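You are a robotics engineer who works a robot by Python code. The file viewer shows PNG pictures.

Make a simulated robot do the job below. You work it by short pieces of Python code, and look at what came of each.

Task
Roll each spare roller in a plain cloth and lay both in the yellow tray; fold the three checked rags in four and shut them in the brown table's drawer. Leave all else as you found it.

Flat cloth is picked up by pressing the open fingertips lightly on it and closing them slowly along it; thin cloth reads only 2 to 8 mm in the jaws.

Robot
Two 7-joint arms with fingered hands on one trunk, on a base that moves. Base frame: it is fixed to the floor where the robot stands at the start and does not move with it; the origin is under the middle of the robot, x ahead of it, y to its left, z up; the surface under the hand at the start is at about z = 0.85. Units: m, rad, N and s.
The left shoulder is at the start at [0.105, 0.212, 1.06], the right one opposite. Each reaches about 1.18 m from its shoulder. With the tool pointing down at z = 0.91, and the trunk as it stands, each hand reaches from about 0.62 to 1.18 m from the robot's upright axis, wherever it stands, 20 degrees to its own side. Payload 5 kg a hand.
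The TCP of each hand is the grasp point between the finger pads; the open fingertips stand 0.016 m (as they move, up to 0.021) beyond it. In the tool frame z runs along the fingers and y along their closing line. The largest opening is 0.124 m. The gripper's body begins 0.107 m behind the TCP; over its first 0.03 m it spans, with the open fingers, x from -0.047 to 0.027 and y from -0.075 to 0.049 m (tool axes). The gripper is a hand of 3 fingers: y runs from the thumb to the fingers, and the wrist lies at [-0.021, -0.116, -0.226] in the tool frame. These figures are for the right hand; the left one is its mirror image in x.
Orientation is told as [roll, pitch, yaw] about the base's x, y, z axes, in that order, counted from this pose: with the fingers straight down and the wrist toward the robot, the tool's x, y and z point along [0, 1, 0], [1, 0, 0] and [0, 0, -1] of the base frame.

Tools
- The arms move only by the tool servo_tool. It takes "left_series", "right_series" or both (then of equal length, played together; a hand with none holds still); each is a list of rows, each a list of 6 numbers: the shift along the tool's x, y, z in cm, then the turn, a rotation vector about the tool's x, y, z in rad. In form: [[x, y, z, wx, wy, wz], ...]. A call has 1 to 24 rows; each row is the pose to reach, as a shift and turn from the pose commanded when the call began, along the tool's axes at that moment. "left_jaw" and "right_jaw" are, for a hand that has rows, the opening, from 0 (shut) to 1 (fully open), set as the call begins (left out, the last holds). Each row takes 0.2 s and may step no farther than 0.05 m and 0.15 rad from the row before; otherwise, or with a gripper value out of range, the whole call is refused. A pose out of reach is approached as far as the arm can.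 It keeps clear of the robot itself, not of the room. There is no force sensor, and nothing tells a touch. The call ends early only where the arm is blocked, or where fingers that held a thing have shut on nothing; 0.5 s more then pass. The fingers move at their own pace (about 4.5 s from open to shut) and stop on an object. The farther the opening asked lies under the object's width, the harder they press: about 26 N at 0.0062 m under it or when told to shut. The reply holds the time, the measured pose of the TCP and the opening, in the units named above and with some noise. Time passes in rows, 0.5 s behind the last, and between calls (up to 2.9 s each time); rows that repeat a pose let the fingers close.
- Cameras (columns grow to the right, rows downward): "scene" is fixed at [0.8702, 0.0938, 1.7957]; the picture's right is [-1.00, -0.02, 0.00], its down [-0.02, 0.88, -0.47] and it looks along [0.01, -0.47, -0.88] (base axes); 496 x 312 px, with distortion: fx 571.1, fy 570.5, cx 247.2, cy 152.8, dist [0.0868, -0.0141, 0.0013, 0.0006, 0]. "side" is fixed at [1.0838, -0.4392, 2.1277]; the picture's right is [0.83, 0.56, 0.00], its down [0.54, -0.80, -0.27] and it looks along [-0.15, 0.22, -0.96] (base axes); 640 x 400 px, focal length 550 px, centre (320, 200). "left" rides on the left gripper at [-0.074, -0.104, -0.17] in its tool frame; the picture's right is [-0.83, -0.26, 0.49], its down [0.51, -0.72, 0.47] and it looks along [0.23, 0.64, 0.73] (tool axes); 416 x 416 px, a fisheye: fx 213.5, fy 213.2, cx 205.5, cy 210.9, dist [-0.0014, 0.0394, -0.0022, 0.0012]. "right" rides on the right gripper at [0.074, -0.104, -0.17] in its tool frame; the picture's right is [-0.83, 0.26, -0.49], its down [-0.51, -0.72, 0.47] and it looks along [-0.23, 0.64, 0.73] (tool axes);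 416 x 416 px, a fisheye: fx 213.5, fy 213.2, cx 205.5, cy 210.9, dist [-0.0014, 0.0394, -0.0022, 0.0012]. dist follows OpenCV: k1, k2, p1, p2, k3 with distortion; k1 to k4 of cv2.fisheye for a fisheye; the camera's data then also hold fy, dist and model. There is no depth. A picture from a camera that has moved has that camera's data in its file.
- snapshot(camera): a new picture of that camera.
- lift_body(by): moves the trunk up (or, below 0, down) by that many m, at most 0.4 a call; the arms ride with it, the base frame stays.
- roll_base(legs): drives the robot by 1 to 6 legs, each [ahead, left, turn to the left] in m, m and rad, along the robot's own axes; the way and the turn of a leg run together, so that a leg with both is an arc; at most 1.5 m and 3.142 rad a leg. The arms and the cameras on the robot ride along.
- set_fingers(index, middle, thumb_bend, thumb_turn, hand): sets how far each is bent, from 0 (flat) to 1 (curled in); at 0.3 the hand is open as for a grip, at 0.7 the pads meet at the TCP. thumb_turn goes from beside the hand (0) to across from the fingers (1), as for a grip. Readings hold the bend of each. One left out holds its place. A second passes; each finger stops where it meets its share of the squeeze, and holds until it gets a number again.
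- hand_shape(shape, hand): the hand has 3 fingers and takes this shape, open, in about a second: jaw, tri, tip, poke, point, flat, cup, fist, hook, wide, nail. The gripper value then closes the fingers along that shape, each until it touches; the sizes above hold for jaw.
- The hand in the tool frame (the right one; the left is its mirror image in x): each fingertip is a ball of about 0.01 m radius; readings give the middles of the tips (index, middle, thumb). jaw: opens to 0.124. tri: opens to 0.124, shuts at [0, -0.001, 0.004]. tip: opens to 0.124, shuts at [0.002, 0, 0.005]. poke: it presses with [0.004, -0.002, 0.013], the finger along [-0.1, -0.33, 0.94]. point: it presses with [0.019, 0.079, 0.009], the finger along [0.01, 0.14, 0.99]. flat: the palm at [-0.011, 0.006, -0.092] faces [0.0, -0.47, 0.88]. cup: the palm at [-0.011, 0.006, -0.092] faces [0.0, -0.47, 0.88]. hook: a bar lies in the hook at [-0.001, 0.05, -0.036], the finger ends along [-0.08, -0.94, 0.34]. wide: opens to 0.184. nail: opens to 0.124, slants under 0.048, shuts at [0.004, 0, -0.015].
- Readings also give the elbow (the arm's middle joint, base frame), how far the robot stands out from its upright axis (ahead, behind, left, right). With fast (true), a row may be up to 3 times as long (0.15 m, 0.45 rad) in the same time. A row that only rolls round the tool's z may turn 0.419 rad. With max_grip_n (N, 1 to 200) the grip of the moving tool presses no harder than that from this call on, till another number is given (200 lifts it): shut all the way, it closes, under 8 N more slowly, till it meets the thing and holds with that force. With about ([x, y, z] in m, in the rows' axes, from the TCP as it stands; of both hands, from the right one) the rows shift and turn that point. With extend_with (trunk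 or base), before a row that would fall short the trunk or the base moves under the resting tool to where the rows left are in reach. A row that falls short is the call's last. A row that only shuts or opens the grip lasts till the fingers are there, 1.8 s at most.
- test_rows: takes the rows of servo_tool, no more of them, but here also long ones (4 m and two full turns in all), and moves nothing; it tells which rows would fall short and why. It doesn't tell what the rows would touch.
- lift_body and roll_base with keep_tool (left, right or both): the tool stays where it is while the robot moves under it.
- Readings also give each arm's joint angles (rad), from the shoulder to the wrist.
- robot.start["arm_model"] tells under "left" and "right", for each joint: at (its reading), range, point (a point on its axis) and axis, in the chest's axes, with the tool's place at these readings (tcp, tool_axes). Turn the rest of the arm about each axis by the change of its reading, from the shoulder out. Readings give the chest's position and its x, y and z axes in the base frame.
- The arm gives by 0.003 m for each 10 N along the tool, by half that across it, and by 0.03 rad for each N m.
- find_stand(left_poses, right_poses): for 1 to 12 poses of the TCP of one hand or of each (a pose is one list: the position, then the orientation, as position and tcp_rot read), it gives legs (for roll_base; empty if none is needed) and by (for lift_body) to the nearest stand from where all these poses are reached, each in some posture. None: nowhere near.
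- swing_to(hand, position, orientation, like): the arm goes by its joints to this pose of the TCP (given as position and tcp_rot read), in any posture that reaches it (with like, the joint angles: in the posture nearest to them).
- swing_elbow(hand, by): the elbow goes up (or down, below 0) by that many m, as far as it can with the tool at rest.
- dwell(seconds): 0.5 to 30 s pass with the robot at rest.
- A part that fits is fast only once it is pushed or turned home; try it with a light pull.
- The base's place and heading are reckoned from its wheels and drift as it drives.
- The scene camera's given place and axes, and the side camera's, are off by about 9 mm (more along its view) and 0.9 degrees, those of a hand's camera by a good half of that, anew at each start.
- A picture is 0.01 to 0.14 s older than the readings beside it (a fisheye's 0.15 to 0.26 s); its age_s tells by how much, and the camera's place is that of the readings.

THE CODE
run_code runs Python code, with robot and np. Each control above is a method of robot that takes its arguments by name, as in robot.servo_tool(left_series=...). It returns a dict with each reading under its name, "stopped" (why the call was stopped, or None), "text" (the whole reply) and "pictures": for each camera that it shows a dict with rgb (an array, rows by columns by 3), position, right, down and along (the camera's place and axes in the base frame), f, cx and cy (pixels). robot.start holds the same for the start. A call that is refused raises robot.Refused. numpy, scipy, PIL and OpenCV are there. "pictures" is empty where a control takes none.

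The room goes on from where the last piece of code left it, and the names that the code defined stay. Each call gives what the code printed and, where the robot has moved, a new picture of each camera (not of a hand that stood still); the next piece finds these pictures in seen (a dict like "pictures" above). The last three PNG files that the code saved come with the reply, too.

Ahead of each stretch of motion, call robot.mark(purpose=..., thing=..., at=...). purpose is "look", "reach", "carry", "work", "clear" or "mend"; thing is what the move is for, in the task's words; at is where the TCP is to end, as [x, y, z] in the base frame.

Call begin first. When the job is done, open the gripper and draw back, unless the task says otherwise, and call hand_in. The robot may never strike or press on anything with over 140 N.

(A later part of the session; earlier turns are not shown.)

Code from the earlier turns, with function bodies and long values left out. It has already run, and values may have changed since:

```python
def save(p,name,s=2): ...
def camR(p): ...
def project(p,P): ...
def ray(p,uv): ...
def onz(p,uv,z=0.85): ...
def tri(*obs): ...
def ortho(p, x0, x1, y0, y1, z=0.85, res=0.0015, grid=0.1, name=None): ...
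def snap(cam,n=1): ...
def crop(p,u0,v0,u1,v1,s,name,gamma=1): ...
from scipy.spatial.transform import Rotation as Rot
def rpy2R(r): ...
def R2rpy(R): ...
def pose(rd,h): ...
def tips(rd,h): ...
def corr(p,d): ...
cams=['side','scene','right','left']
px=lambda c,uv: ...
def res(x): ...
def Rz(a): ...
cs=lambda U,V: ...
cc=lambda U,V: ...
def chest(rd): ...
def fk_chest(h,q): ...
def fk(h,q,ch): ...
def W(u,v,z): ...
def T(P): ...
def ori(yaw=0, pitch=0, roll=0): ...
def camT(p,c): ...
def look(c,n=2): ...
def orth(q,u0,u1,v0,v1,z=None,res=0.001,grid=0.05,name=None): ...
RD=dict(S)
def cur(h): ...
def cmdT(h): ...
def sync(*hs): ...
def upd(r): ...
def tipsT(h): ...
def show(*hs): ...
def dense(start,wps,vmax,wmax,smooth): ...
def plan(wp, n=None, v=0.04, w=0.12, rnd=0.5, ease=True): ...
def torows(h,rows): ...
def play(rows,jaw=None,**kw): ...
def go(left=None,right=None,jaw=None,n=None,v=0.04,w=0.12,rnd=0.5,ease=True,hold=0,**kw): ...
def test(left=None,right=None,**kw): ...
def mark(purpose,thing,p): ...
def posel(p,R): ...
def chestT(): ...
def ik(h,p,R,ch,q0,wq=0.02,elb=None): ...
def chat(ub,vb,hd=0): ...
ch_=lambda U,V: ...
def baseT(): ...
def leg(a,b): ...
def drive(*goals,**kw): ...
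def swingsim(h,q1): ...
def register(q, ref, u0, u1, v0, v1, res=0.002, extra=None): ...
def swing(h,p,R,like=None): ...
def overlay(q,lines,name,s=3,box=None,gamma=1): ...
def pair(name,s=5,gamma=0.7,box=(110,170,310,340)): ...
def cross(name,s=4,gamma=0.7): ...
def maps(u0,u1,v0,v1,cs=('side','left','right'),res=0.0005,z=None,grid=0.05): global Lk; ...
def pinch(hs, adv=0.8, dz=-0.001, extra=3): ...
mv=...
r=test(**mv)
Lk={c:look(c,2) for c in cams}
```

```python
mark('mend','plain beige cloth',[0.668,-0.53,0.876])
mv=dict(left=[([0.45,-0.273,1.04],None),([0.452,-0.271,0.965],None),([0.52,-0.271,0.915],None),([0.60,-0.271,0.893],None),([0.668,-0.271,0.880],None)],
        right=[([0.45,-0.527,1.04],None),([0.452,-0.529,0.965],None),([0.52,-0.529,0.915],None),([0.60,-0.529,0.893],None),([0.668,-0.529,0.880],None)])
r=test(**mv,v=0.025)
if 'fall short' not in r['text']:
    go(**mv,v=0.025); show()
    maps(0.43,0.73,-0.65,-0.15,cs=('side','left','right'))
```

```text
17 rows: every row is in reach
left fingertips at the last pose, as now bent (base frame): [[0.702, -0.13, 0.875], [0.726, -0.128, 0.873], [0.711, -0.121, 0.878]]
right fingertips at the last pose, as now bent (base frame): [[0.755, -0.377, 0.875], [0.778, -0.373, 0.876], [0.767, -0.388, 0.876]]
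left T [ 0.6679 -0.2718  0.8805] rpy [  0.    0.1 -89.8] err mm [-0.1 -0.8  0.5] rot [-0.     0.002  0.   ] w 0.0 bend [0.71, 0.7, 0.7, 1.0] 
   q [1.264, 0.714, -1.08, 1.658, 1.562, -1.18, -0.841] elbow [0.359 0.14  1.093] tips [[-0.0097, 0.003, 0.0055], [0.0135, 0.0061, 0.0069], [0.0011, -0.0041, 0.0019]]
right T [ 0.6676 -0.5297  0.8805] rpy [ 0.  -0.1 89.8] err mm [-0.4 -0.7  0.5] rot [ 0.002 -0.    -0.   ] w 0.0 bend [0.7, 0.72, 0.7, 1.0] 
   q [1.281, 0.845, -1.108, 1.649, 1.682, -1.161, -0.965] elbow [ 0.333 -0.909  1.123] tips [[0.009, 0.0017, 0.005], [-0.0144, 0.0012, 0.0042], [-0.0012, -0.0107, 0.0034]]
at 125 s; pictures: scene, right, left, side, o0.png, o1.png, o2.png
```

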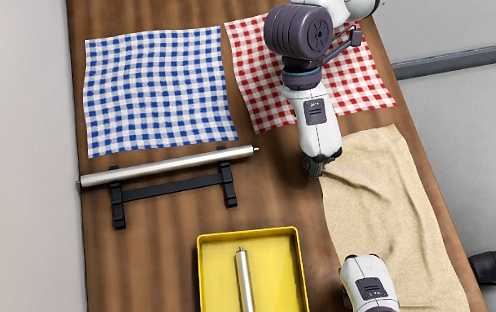

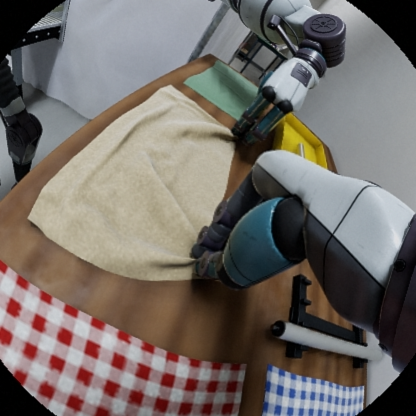

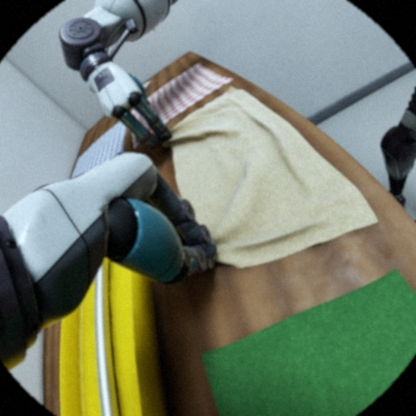

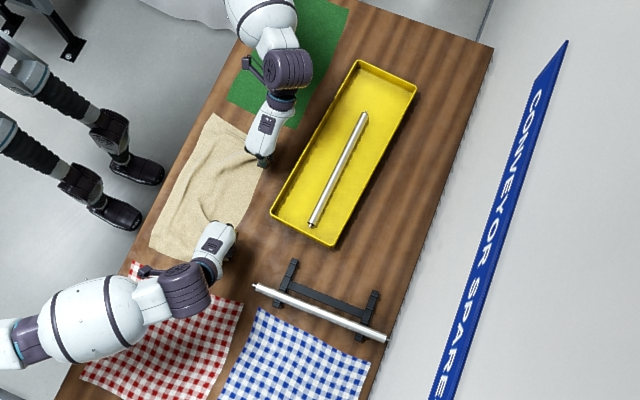

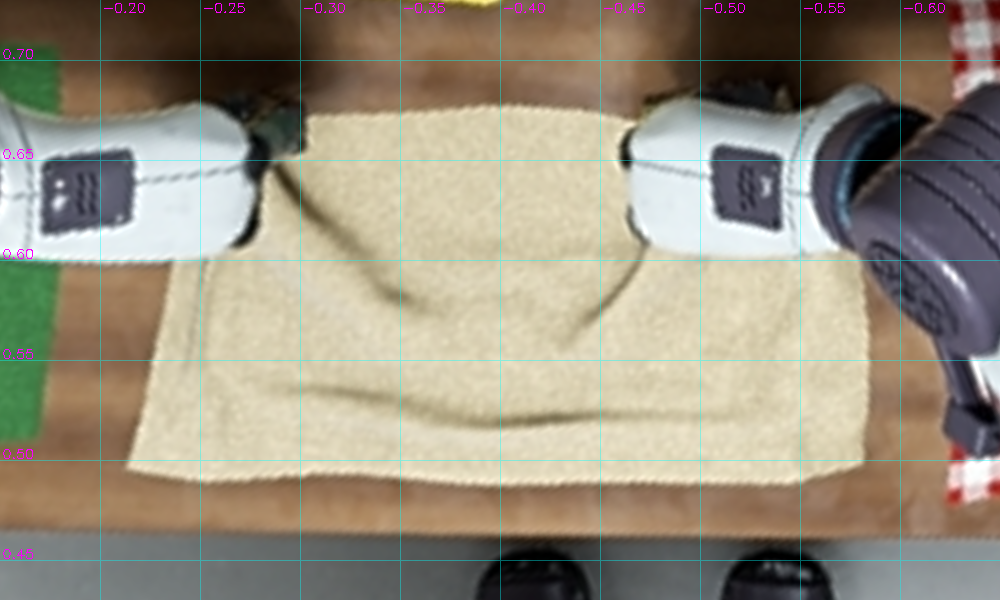

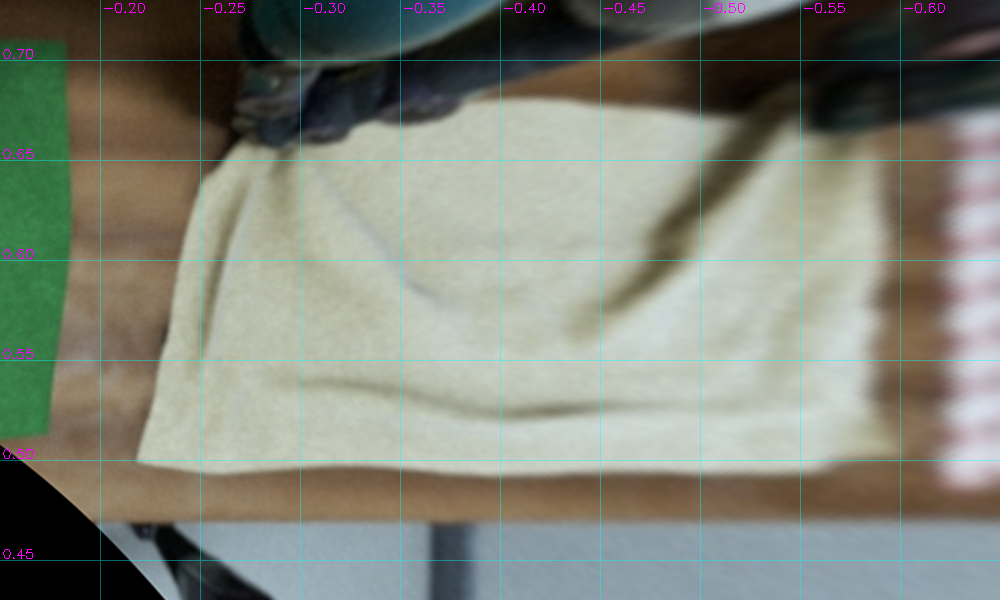

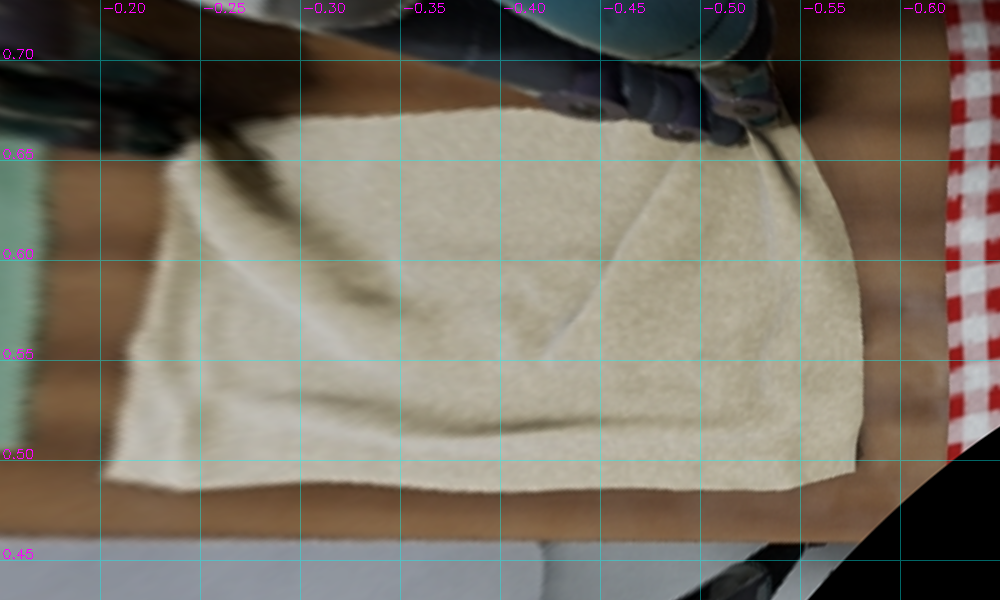

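```python
go(left=[([0.668,-0.265,0.869],ori(-90,1.3))],right=[([0.668,-0.535,0.868],ori(90,1.3))],n=3); show()
go(left=[([0.668,-0.240,0.869],None)],right=[([0.668,-0.560,0.868],None)],n=8,ease=False,hold=1,jaw=0.048); show()
mv=dict(left=[([0.668,-0.238,0.90],None),([0.60,-0.20,0.95],ori(-85,0))],right=[([0.668,-0.562,0.90],None),([0.74,-0.54,0.96],ori(45,0))])
go(**mv,v=0.03,jaw=0.04)
maps(0.43,0.73,-0.65,-0.15,cs=('side','left'))
```

```text
left T [ 0.6677 -0.2653  0.8711] rpy [ -0.1  -1.3 -89.8] err mm [-0.3 -0.3  2.1] rot [-0.     0.002  0.003] w 0.0 bend [0.71, 0.7, 0.7, 1.0] 
   q [1.239, 0.723, -1.066, 1.644, 1.585, -1.164, -0.88] elbow [0.353 0.144 1.088] tips [[-0.0097, 0.003, 0.0055], [0.0135, 0.0061, 0.0069], [0.0011, -0.0041, 0.0019]]
right T [ 0.6676 -0.5353  0.8696] rpy [ 0.2 -1.2 89.8] err mm [-0.4 -0.3  1.6] rot [-0.002  0.003 -0.003] w 0.0 bend [0.7, 0.72, 0.7, 1.0] 
   q [1.258, 0.848, -1.098, 1.628, 1.705, -1.148, -1.009] elbow [ 0.328 -0.91   1.117] tips [[0.009, 0.0017, 0.005], [-0.0144, 0.0012, 0.0042], [-0.0012, -0.0107, 0.0034]]
left T [ 0.6676 -0.2405  0.87  ] rpy [ -0.   -1.2 -89.9] err mm [-0.4 -0.5  1. ] rot [0.002 0.    0.002] w 0.0484 bend [0.55, 0.55, 0.55, 1.0] 
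   q [1.239, 0.759, -1.066, 1.642, 1.614, -1.164, -0.918] elbow [0.343 0.158 1.095] tips [[-0.0084, 0.0334, 0.0048], [0.0158, 0.0323, 0.0034], [0.0004, -0.0341, 0.0041]]
right T [ 0.6673 -0.5604  0.8683] rpy [ 0.2 -1.2 89.8] err mm [-0.7 -0.4  0.3] rot [-0.002  0.003 -0.003] w 0.0346 bend [0.62, 0.6, 0.6, 1.0] 
   q [1.244, 0.876, -1.08, 1.618, 1.73, -1.162, -1.049] elbow [ 0.318 -0.92   1.12 ] tips [[0.0077, 0.0228, 0.0038], [-0.0165, 0.0262, 0.0036], [0.0011, -0.0228, 0.0018]]
at 131 s; pictures: scene, right, left, side, o0.png, o1.png
```

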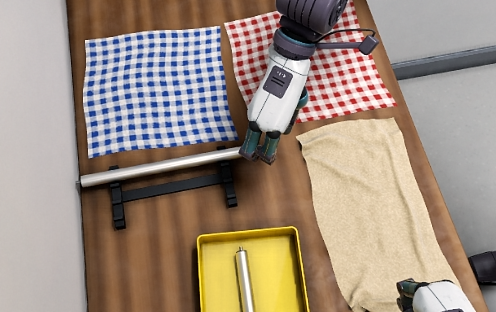

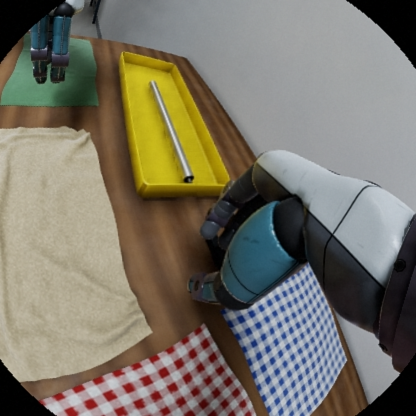

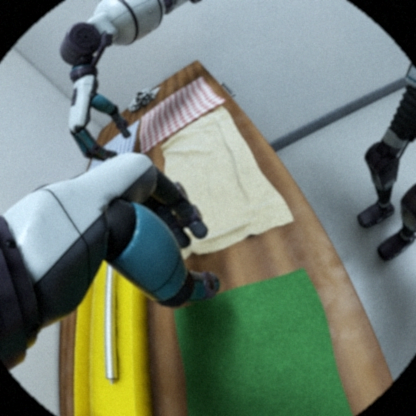

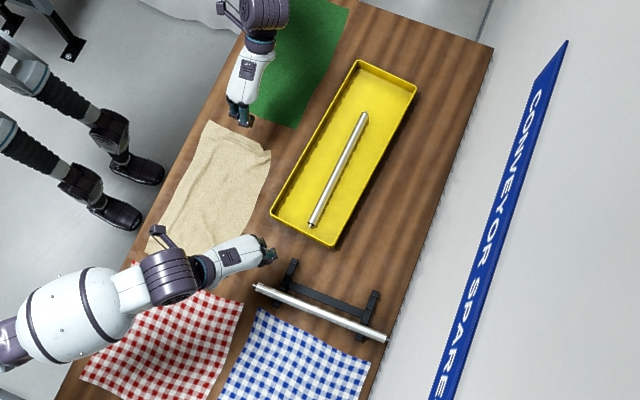

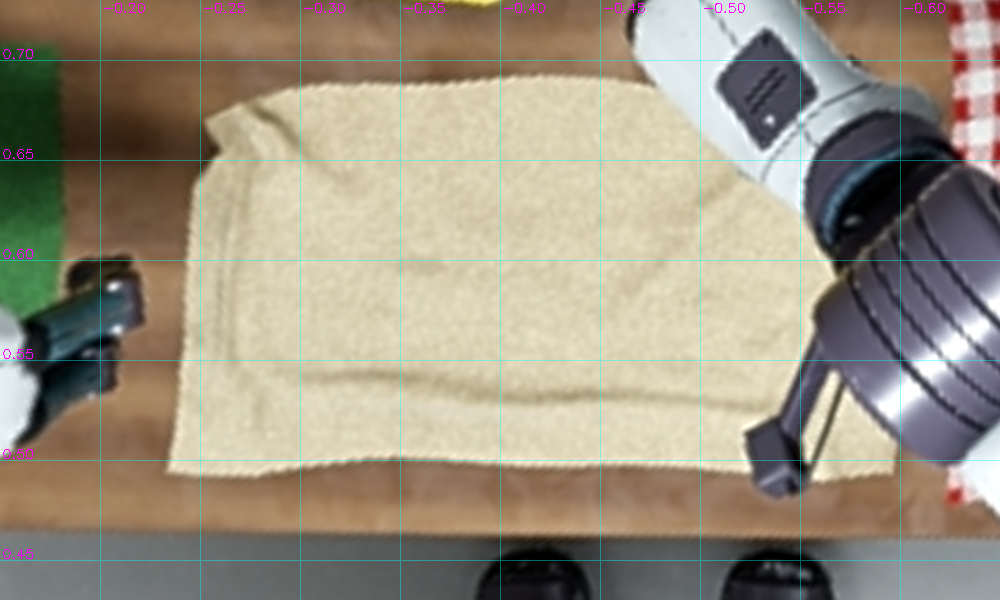

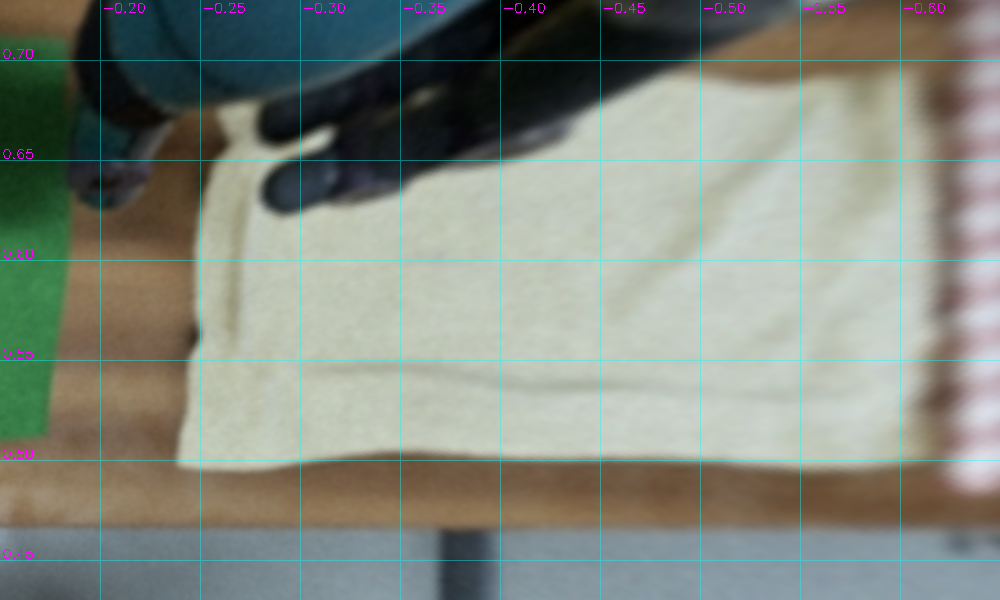

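```python
ZR=0.870
orth(Lk['side'],0.75,0.95,-0.45,0.0,z=ZR,res=0.0005,name='o0.png'); orth(Lk['right'],0.75,0.95,-0.45,0.0,z=ZR,res=0.0005,name='o1.png')
print(register(Lk['right'],Lk['side'],0.70,0.80,-0.45,-0.1,res=0.001))
orth(Lk['right'],0.45,0.75,-0.7,-0.15,res=0.0005,name='o2.png')
```

```text
{'cc': 0.54, 'at': (0.75, -0.275), 'du': -0.0031, 'dv': 0.0022, 'deg': -0.01}
at 131 s; pictures: o0.png, o1.png, o2.png
```

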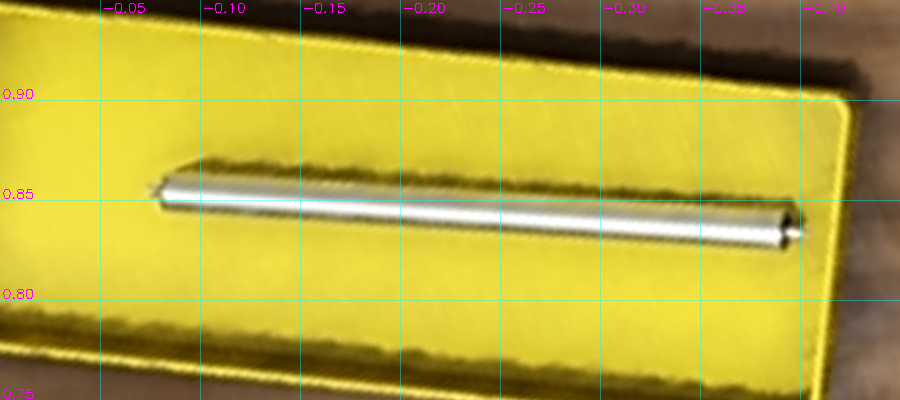

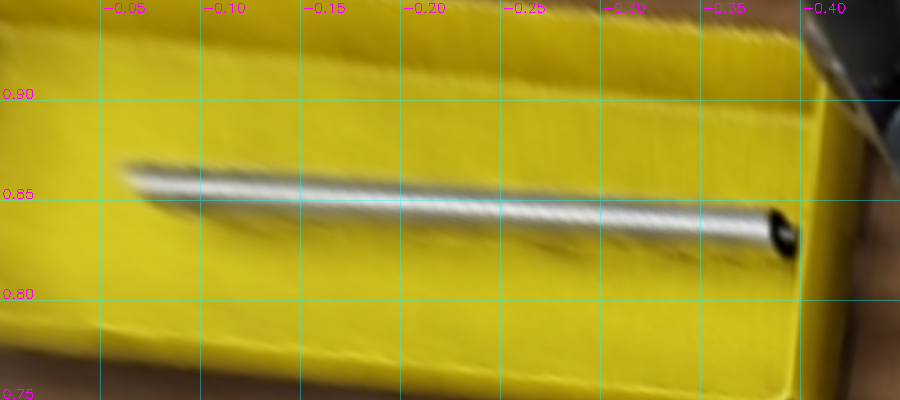

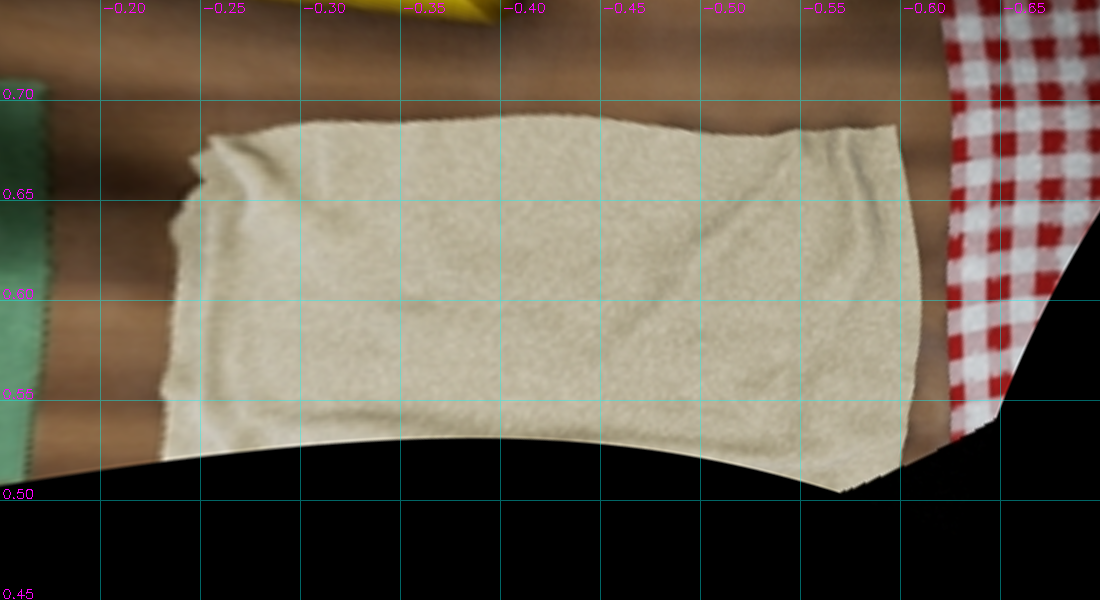

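```python
mark('reach','spare roller',[0.845,-0.237,0.8775])
mv=dict(right=[([0.81,-0.35,0.96],ori(12,0.7)),([0.845,-0.237,0.92],ori(-3.7,0.7)),([0.845,-0.237,0.8775],None)],
        left=[([0.50,-0.20,0.95],ori(-90,0)),([0.49,-0.20,0.95],None),([0.49,-0.20,0.95],None)])
r=test(**mv)
if 'fall short' not in r['text']:
    go(**mv,jaw={'right':0.036,'left':0.045})
    go(right=[([0.845,-0.237,0.8775],None)],n=1,jaw=0.0); show()
    mark('carry','spare roller',[0.576,-0.424,0.869])
    if RD['right_gripper_width']>0.006:
        go(right=[([0.843,-0.239,0.915],None),([0.80,-0.29,0.94],None),([0.62,-0.415,0.935],ori(0,0.7)),([0.578,-0.424,0.89],None)],v=0.03); show('right')
        Lk={c:look(c,2) for c in cams}
        orth(Lk['side'],0.45,0.75,-0.65,-0.15,z=0.89,res=0.0005,name='o0.png'); orth(Lk['right'],0.45,0.75,-0.65,-0.15,z=0.89,res=0.0005,name='o1.png')
```

```text
11 rows: every row is in reach
left fingertips at the last pose, as now bent (base frame): [[0.52, -0.122, 0.945], [0.544, -0.118, 0.945], [0.516, -0.062, 0.947]]
right fingertips at the last pose, as now bent (base frame): [[0.906, -0.043, 0.873], [0.909, -0.067, 0.873], [0.848, -0.059, 0.874]]
left T [ 0.4899 -0.2007  0.9501] rpy [  0.   -0.1 -89.9] err mm [-0.1 -0.7  0.1] rot [-0.002 -0.     0.002] w 0.0448 bend [0.56, 0.55, 0.55, 1.0] 
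   q [1.152, 1.094, -1.009, 2.182, 1.613, -1.114, -0.67] elbow [0.236 0.262 1.156] tips [[-0.0085, 0.0326, 0.0056], [0.0158, 0.0313, 0.0052], [0.0008, -0.0329, 0.0029]]
right T [ 0.8449 -0.2378  0.878 ] rpy [ 0.  -0.8 -3.5] err mm [-0.1 -0.8  0.5] rot [-0.    -0.002  0.004] w 0.0139 bend [0.67, 0.67, 0.64, 1.0] 
   q [1.401, 0.157, -1.23, 1.288, 0.424, -1.342, 1.134] elbow [ 0.469 -0.614  1.088] tips [[0.0079, 0.0143, 0.0051], [-0.0153, 0.0156, 0.004], [0.0, -0.0187, 0.0022]]
STOPPED stopped in row 5 (right hand): the held thing left the tool; the commanded pose is now the measured one
right T [ 0.8048 -0.2833  0.935 ] rpy [ 0.2 -1.1 -3.5] err mm [0. 0. 0.] rot [0. 0. 0.] w 0.0 bend [0.7, 0.71, 0.7, 1.0] 
   q [1.41, 0.29, -1.199, 1.539, 0.466, -1.473, 1.154] elbow [ 0.463 -0.677  1.098] tips [[0.0077, 0.0085, 0.0046], [-0.0162, 0.0054, 0.0046], [0.0005, -0.009, 0.0036]]
at 136 s; pictures: scene, right, left, side, o0.png, o1.png
```

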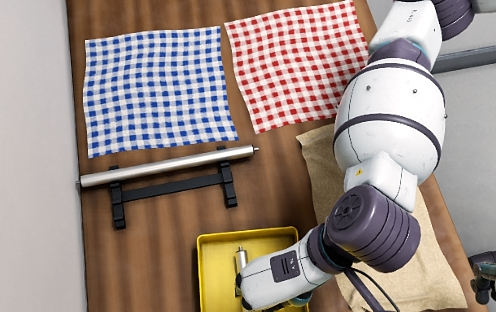

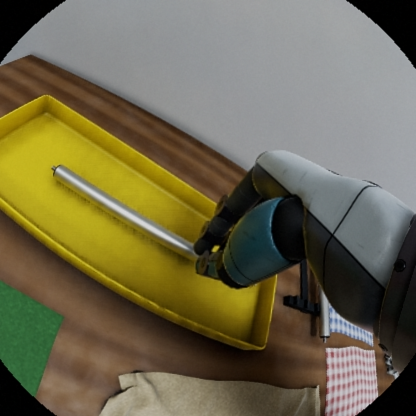

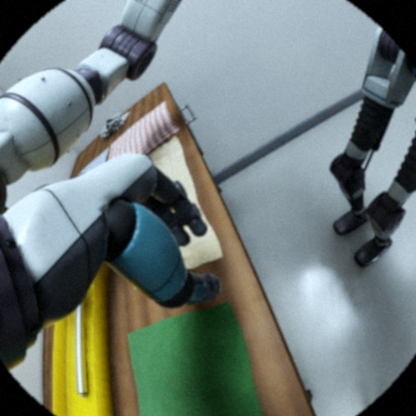

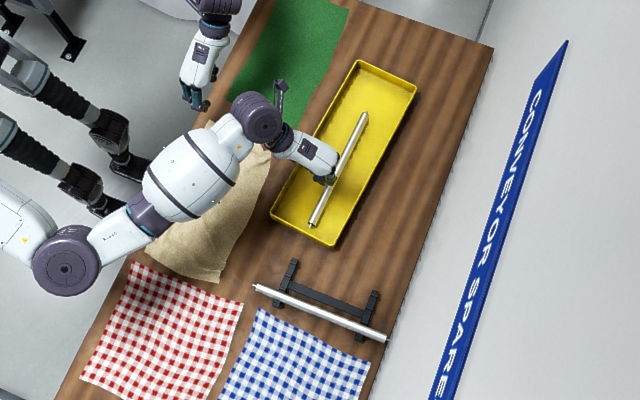

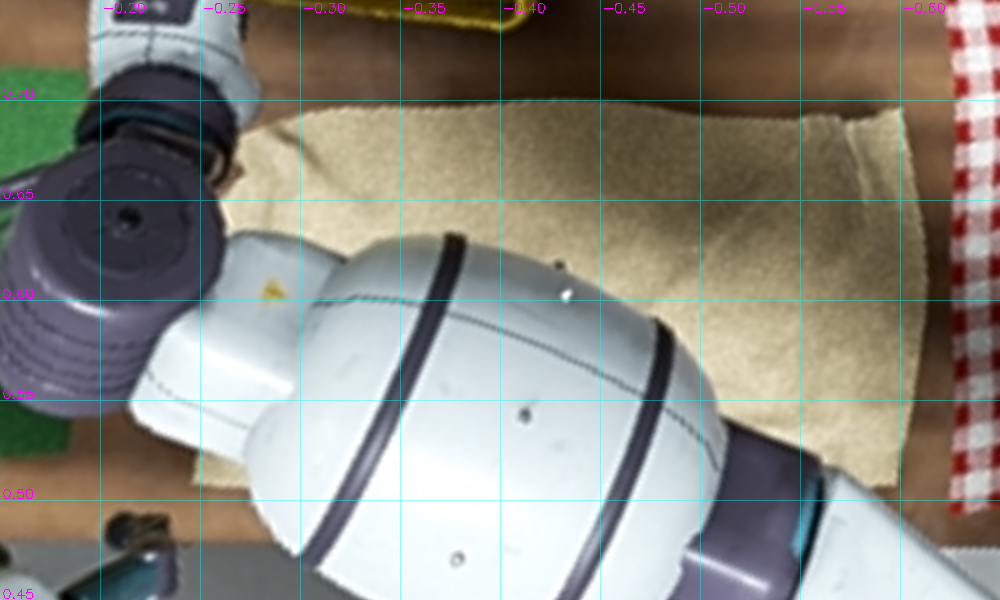

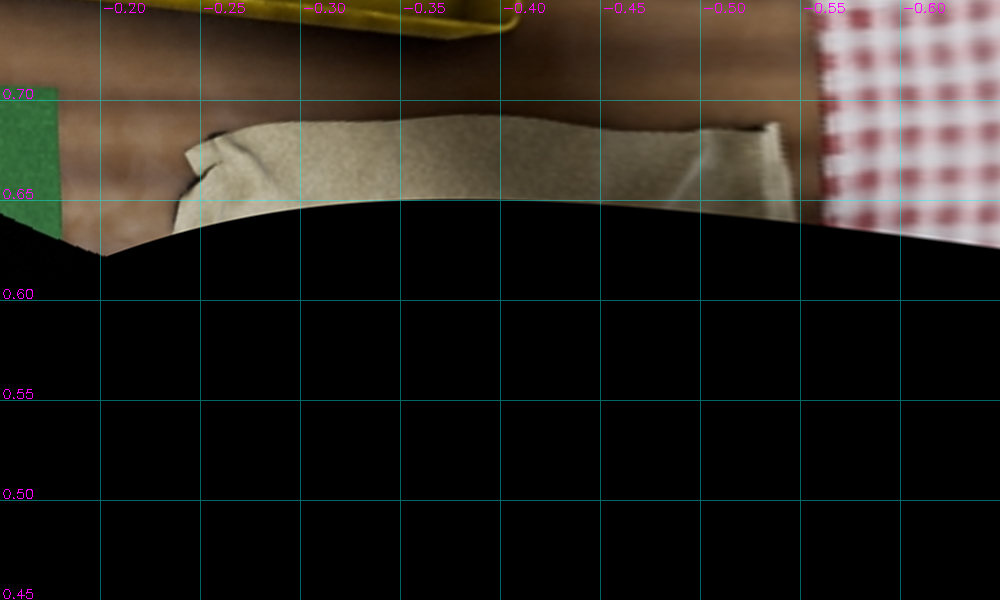

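```python
orth(Lk['side'],0.75,0.95,-0.45,0.0,z=0.869,res=0.0005,name='o0.png'); orth(Lk['right'],0.75,0.95,-0.45,0.0,z=0.869,res=0.0005,name='o1.png')
```

```text
at 136 s; pictures: o0.png, o1.png
```

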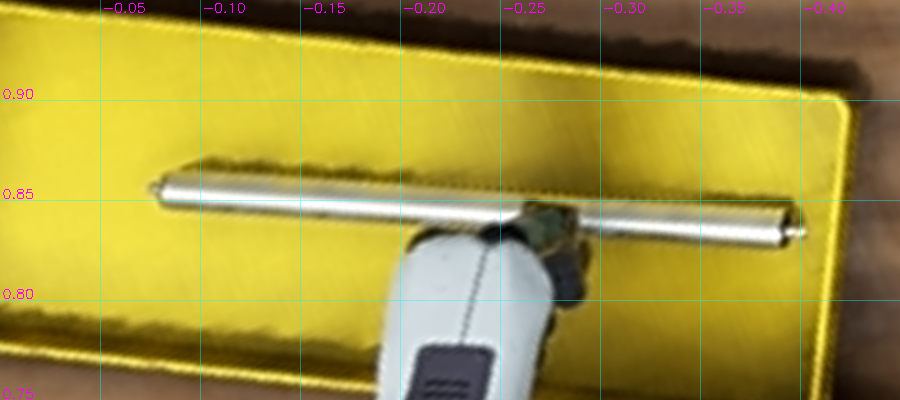

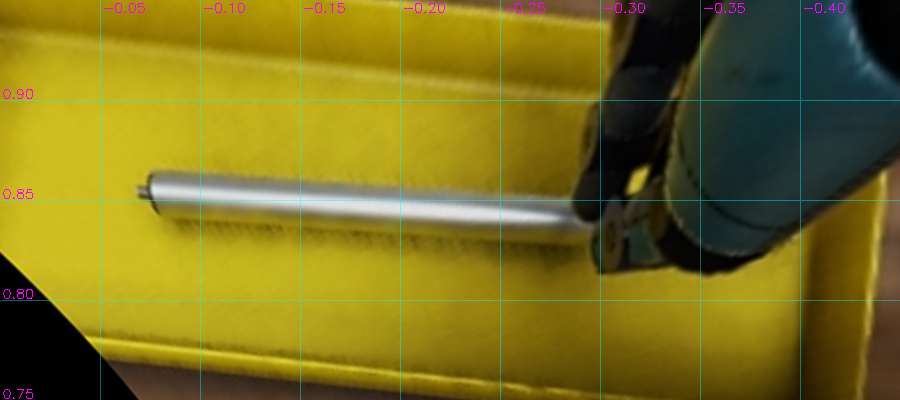

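```python
mark('mend','spare roller',[0.845,-0.237,0.872])
go(right=[([0.843,-0.24,0.92],ori(-3.7,1.5)),([0.845,-0.237,0.8715],None)],n=8,jaw=0.036); show('right')
go(right=[([0.845,-0.237,0.8715],None)],n=1,jaw=0.0); show('right')
mark('carry','spare roller',[0.576,-0.424,0.869])
r=go(right=[([0.844,-0.238,0.915],None),([0.80,-0.29,0.94],None),([0.62,-0.415,0.935],ori(0,1)),([0.578,-0.424,0.89],None)],v=0.03); show('right')
Lk={c:look(c,2) for c in cams}
orth(Lk['side'],0.45,0.75,-0.65,-0.15,z=0.887,res=0.0005,name='o0.png'); orth(Lk['right'],0.45,0.75,-0.65,-0.15,z=0.887,res=0.0005,name='o1.png')
```

```text
right T [ 0.8454 -0.236   0.8742] rpy [ 0.2 -1.3 -3.6] err mm [0.4 1.  2.7] rot [0.004 0.003 0.002] w 0.0335 bend [0.58, 0.58, 0.59, 1.0] 
   q [1.396, 0.154, -1.236, 1.283, 0.414, -1.33, 1.141] elbow [ 0.469 -0.613  1.086] tips [[0.0087, 0.0278, 0.0058], [-0.0163, 0.0277, 0.0053], [0.0004, -0.0285, 0.0042]]
right T [ 0.8451 -0.2359  0.8737] rpy [ 0.2 -1.4 -3.6] err mm [0.1 1.1 2.2] rot [0.004 0.002 0.002] w 0.0139 bend [0.66, 0.66, 0.64, 1.0] 
   q [1.396, 0.155, -1.236, 1.285, 0.412, -1.33, 1.143] elbow [ 0.469 -0.613  1.086] tips [[0.0096, 0.0145, 0.0045], [-0.0156, 0.0163, 0.0043], [-0.0001, -0.0197, 0.0037]]
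right T [ 0.5786 -0.4239  0.8897] rpy [-0.1 -1.  -0.2] err mm [ 0.6  0.1 -0.3] rot [-0.002  0.    -0.004] w 0.0137 bend [0.66, 0.66, 0.64, 1.0] 
   q [1.164, 0.73, -1.234, 2.218, 0.372, -1.567, 1.304] elbow [ 0.333 -0.866  1.062] tips [[0.0093, 0.0147, 0.005], [-0.0156, 0.0163, 0.0043], [0.0001, -0.0203, 0.0044]]
at 144 s; pictures: scene, right, side, o0.png, o1.png
```

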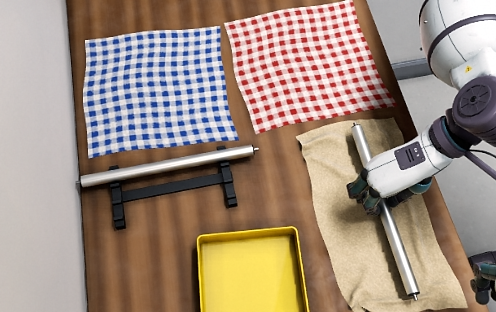

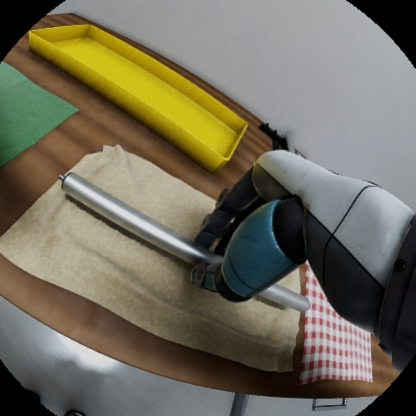

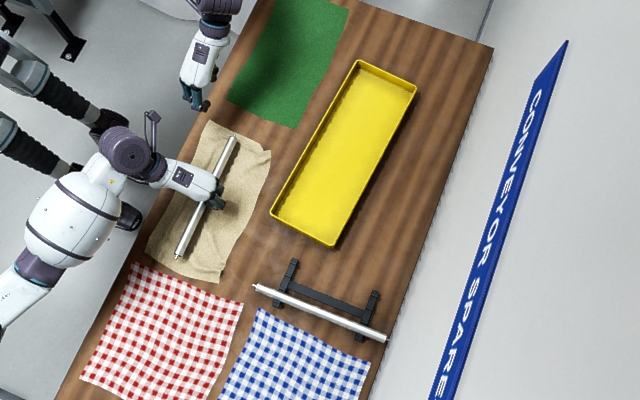

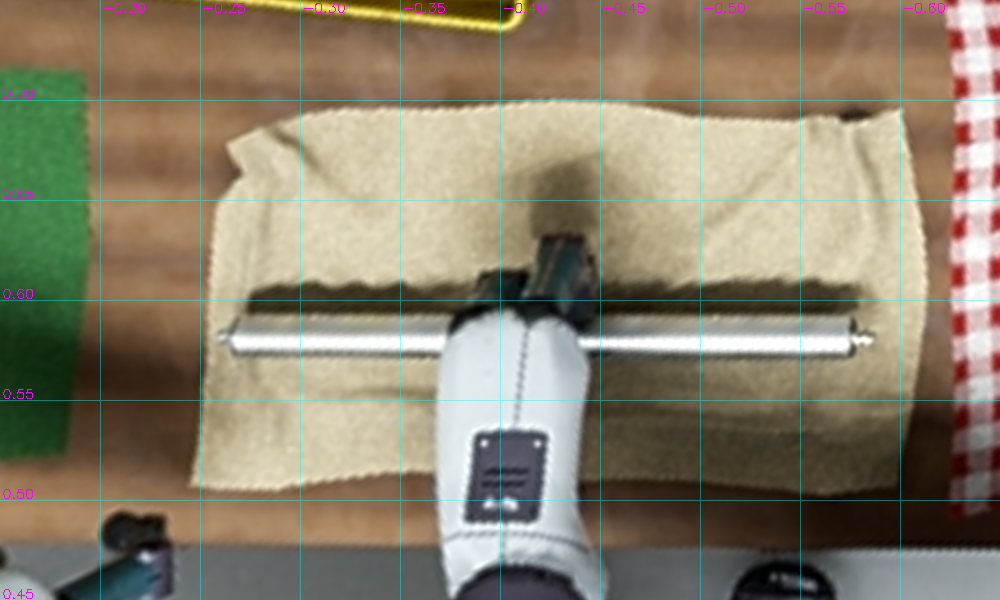

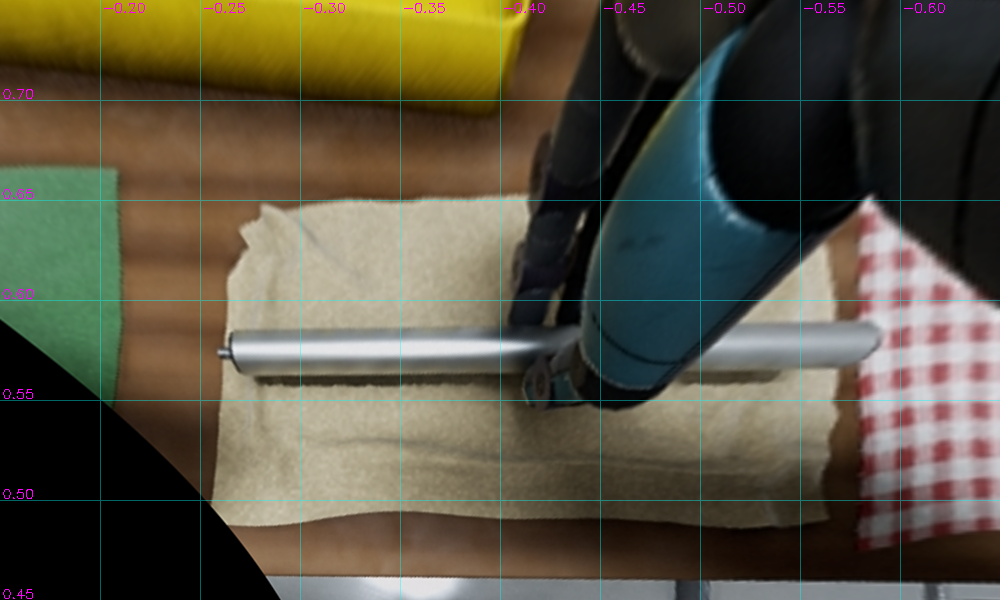

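```python
go(right=[([0.575,-0.425,0.8695],ori(0,1))],n=3)
go(right=[([0.575,-0.425,0.870],None)],n=1,jaw=0.026); show('right')
mark('reach','plain beige cloth',[0.499,-0.556,0.867])
mv=dict(right=[([0.575,-0.425,0.905],None),([0.53,-0.52,0.92],ori(60,1.3)),([0.499,-0.556,0.89],ori(90,1.3))],
        left=[([0.49,-0.20,0.95],None),([0.50,-0.25,0.92],ori(-90,1.3)),([0.509,-0.278,0.89],None)])
r=test(**mv)
if 'fall short' not in r['text']:
    go(**mv,jaw=0.045); show()
    maps(0.45,0.65,-0.65,-0.18,cs=('side','left','right'),res=0.0004)
```

```text
right T [ 0.575  -0.4239  0.8695] rpy [-0.1 -0.9 -0.3] err mm [-0.   1.1 -0.5] rot [-0.002  0.001 -0.005] w 0.0263 bend [0.61, 0.62, 0.61, 1.0] 
   q [1.134, 0.73, -1.248, 2.203, 0.339, -1.541, 1.309] elbow [ 0.326 -0.866  1.054] tips [[0.0091, 0.0227, 0.0048], [-0.0151, 0.0231, 0.0051], [-0.0001, -0.0245, 0.004]]
16 rows: every row is in reach
left fingertips at the last pose, as now bent (base frame): [[0.556, -0.198, 0.886], [0.579, -0.193, 0.886], [0.55, -0.133, 0.886]]
right fingertips at the last pose, as now bent (base frame): [[0.591, -0.417, 0.885], [0.614, -0.412, 0.885], [0.609, -0.461, 0.885]]
left T [ 0.5093 -0.2782  0.8896] rpy [ -0.2  -1.1 -89.9] err mm [ 0.3 -0.2 -0.4] rot [0.004 0.003 0.002] w 0.0448 bend [0.56, 0.55, 0.55, 1.0] 
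   q [1.122, 0.904, -1.082, 2.089, 1.449, -1.08, -0.602] elbow [0.283 0.207 1.096] tips [[-0.0085, 0.0326, 0.0056], [0.0158, 0.0313, 0.0052], [0.0008, -0.0329, 0.0029]]
right T [ 0.4998 -0.5545  0.8906] rpy [-0.2 -1.2 90.1] err mm [0.8 1.5 0.6] rot [-0.002 -0.003  0.001] w 0.0427 bend [0.55, 0.56, 0.57, 1.0] 
   q [1.325, 1.176, -1.346, 2.093, 1.709, -0.904, -0.857] elbow [ 0.232 -1.001  1.199] tips [[0.0094, 0.0315, 0.0054], [-0.0147, 0.0324, 0.0049], [0.0006, -0.0331, 0.004]]
at 149 s; pictures: scene, right, left, side, o0.png, o1.png, o2.png
```

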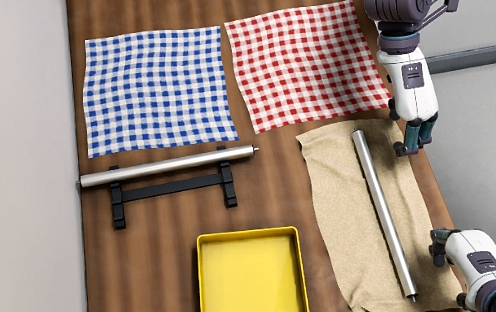

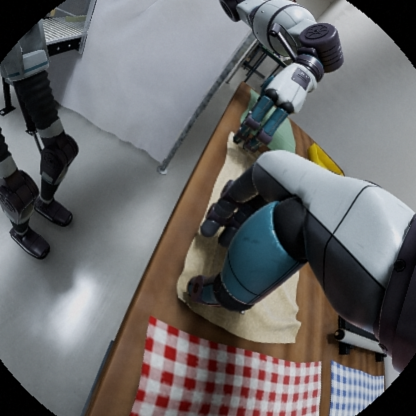

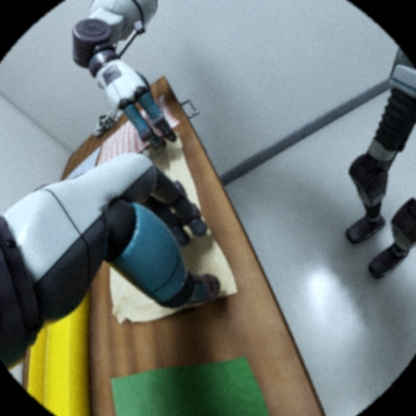

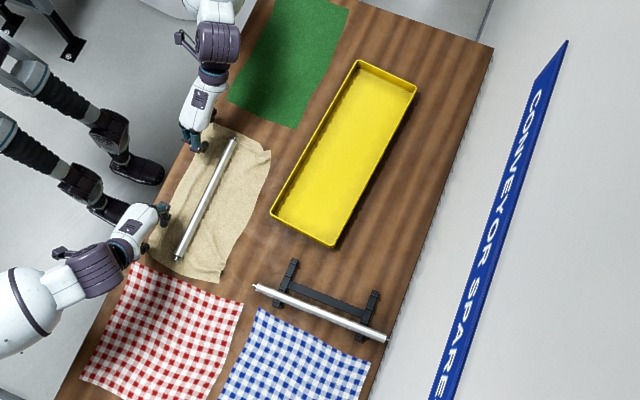

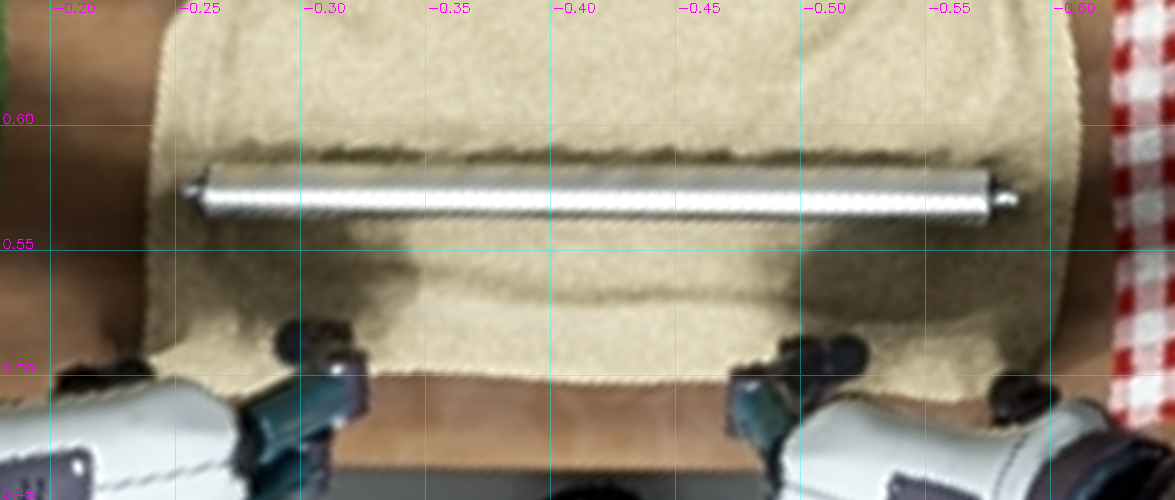

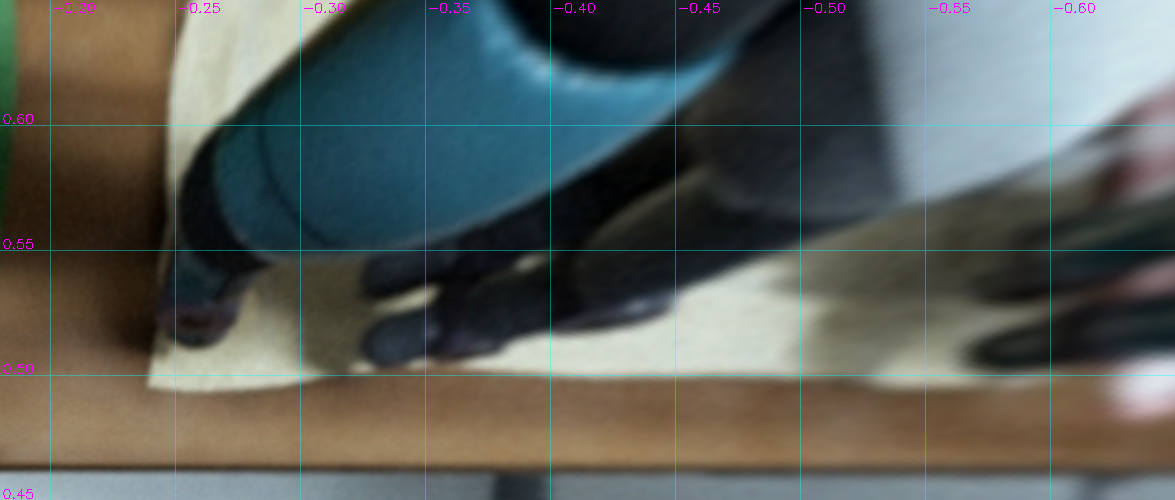

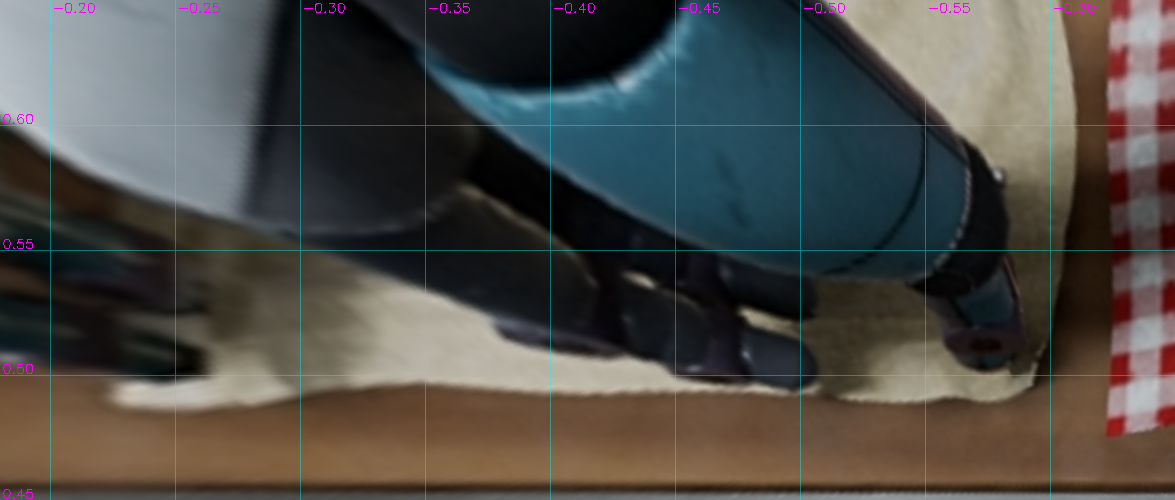

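```python
go(left=[([0.508,-0.281,0.8675],None)],right=[([0.502,-0.554,0.866],None)],n=3)
mark('work','plain beige cloth',[0.61,-0.545,0.88])
pinch(('left','right')); show()
def Rv(a): return Rot.from_euler('y',a,degrees=True).as_matrix()
go(left=[([0.513,-0.294,0.888],None),([0.535,-0.289,0.903],Rv(8)@ori(-90))],right=[([0.507,-0.541,0.888],None),([0.529,-0.546,0.903],Rv(8)@ori(90))],n=5); show()
Lk={c:look(c,2) for c in cams}
crop(Lk['right'],90,60,330,370,3,'c1.png',0.8); crop(Lk['left'],80,60,320,370,3,'c2.png',0.8); crop(Lk['scene'],290,100,496,312,4,'c3.png')
```

```text
left T [ 0.5075 -0.2992  0.8703] rpy [ -0.2  -1.2 -89.9] err mm [-0.5  0.2  3.8] rot [0.002 0.003 0.002] w 0.0 bend [0.7, 0.71, 0.7, 1.0] 
   q [1.103, 0.859, -1.101, 2.068, 1.398, -1.068, -0.583] elbow [0.289 0.192 1.08 ] tips [[-0.0094, 0.0052, 0.0047], [0.0165, 0.0032, 0.0049], [0.0011, -0.0132, 0.0047]]
right T [ 0.5022 -0.5367  0.8698] rpy [-0.2 -0.6 89.9] err mm [ 0.2 -0.1  4.8] rot [-0.013 -0.003 -0.002] w 0.0 bend [0.7, 0.71, 0.7, 1.0] 
   q [1.302, 1.126, -1.356, 2.073, 1.646, -0.892, -0.817] elbow [ 0.247 -0.989  1.183] tips [[0.0079, 0.0035, 0.005], [-0.0151, 0.0029, 0.0048], [-0.0011, -0.013, 0.0056]]
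left T [ 0.5349 -0.2917  0.9041] rpy [ -8.2  -0.2 -90.2] err mm [-0.1 -2.7  1.1] rot [-0.004  0.003 -0.004] w 0.0 bend [0.69, 0.71, 0.7, 1.0] 
   q [1.199, 0.815, -1.089, 1.953, 1.583, -1.201, -0.599] elbow [0.322 0.176 1.095] tips [[-0.0078, 0.0048, 0.006], [0.0168, 0.0025, 0.0053], [0.0022, -0.01, 0.0047]]
right T [ 0.5294 -0.5427  0.9041] rpy [ 7.7 -0.5 90.2] err mm [0.4 3.3 1.1] rot [ 0.009 -0.006  0.003] w 0.0 bend [0.7, 0.71, 0.7, 1.0] 
   q [1.386, 1.07, -1.339, 1.958, 1.824, -1.054, -0.836] elbow [ 0.276 -0.976  1.189] tips [[0.0096, 0.0028, 0.0049], [-0.0158, 0.0021, 0.0047], [-0.001, -0.0103, 0.0055]]
at 155 s; pictures: scene, right, left, side, c1.png, c2.png, c3.png
```

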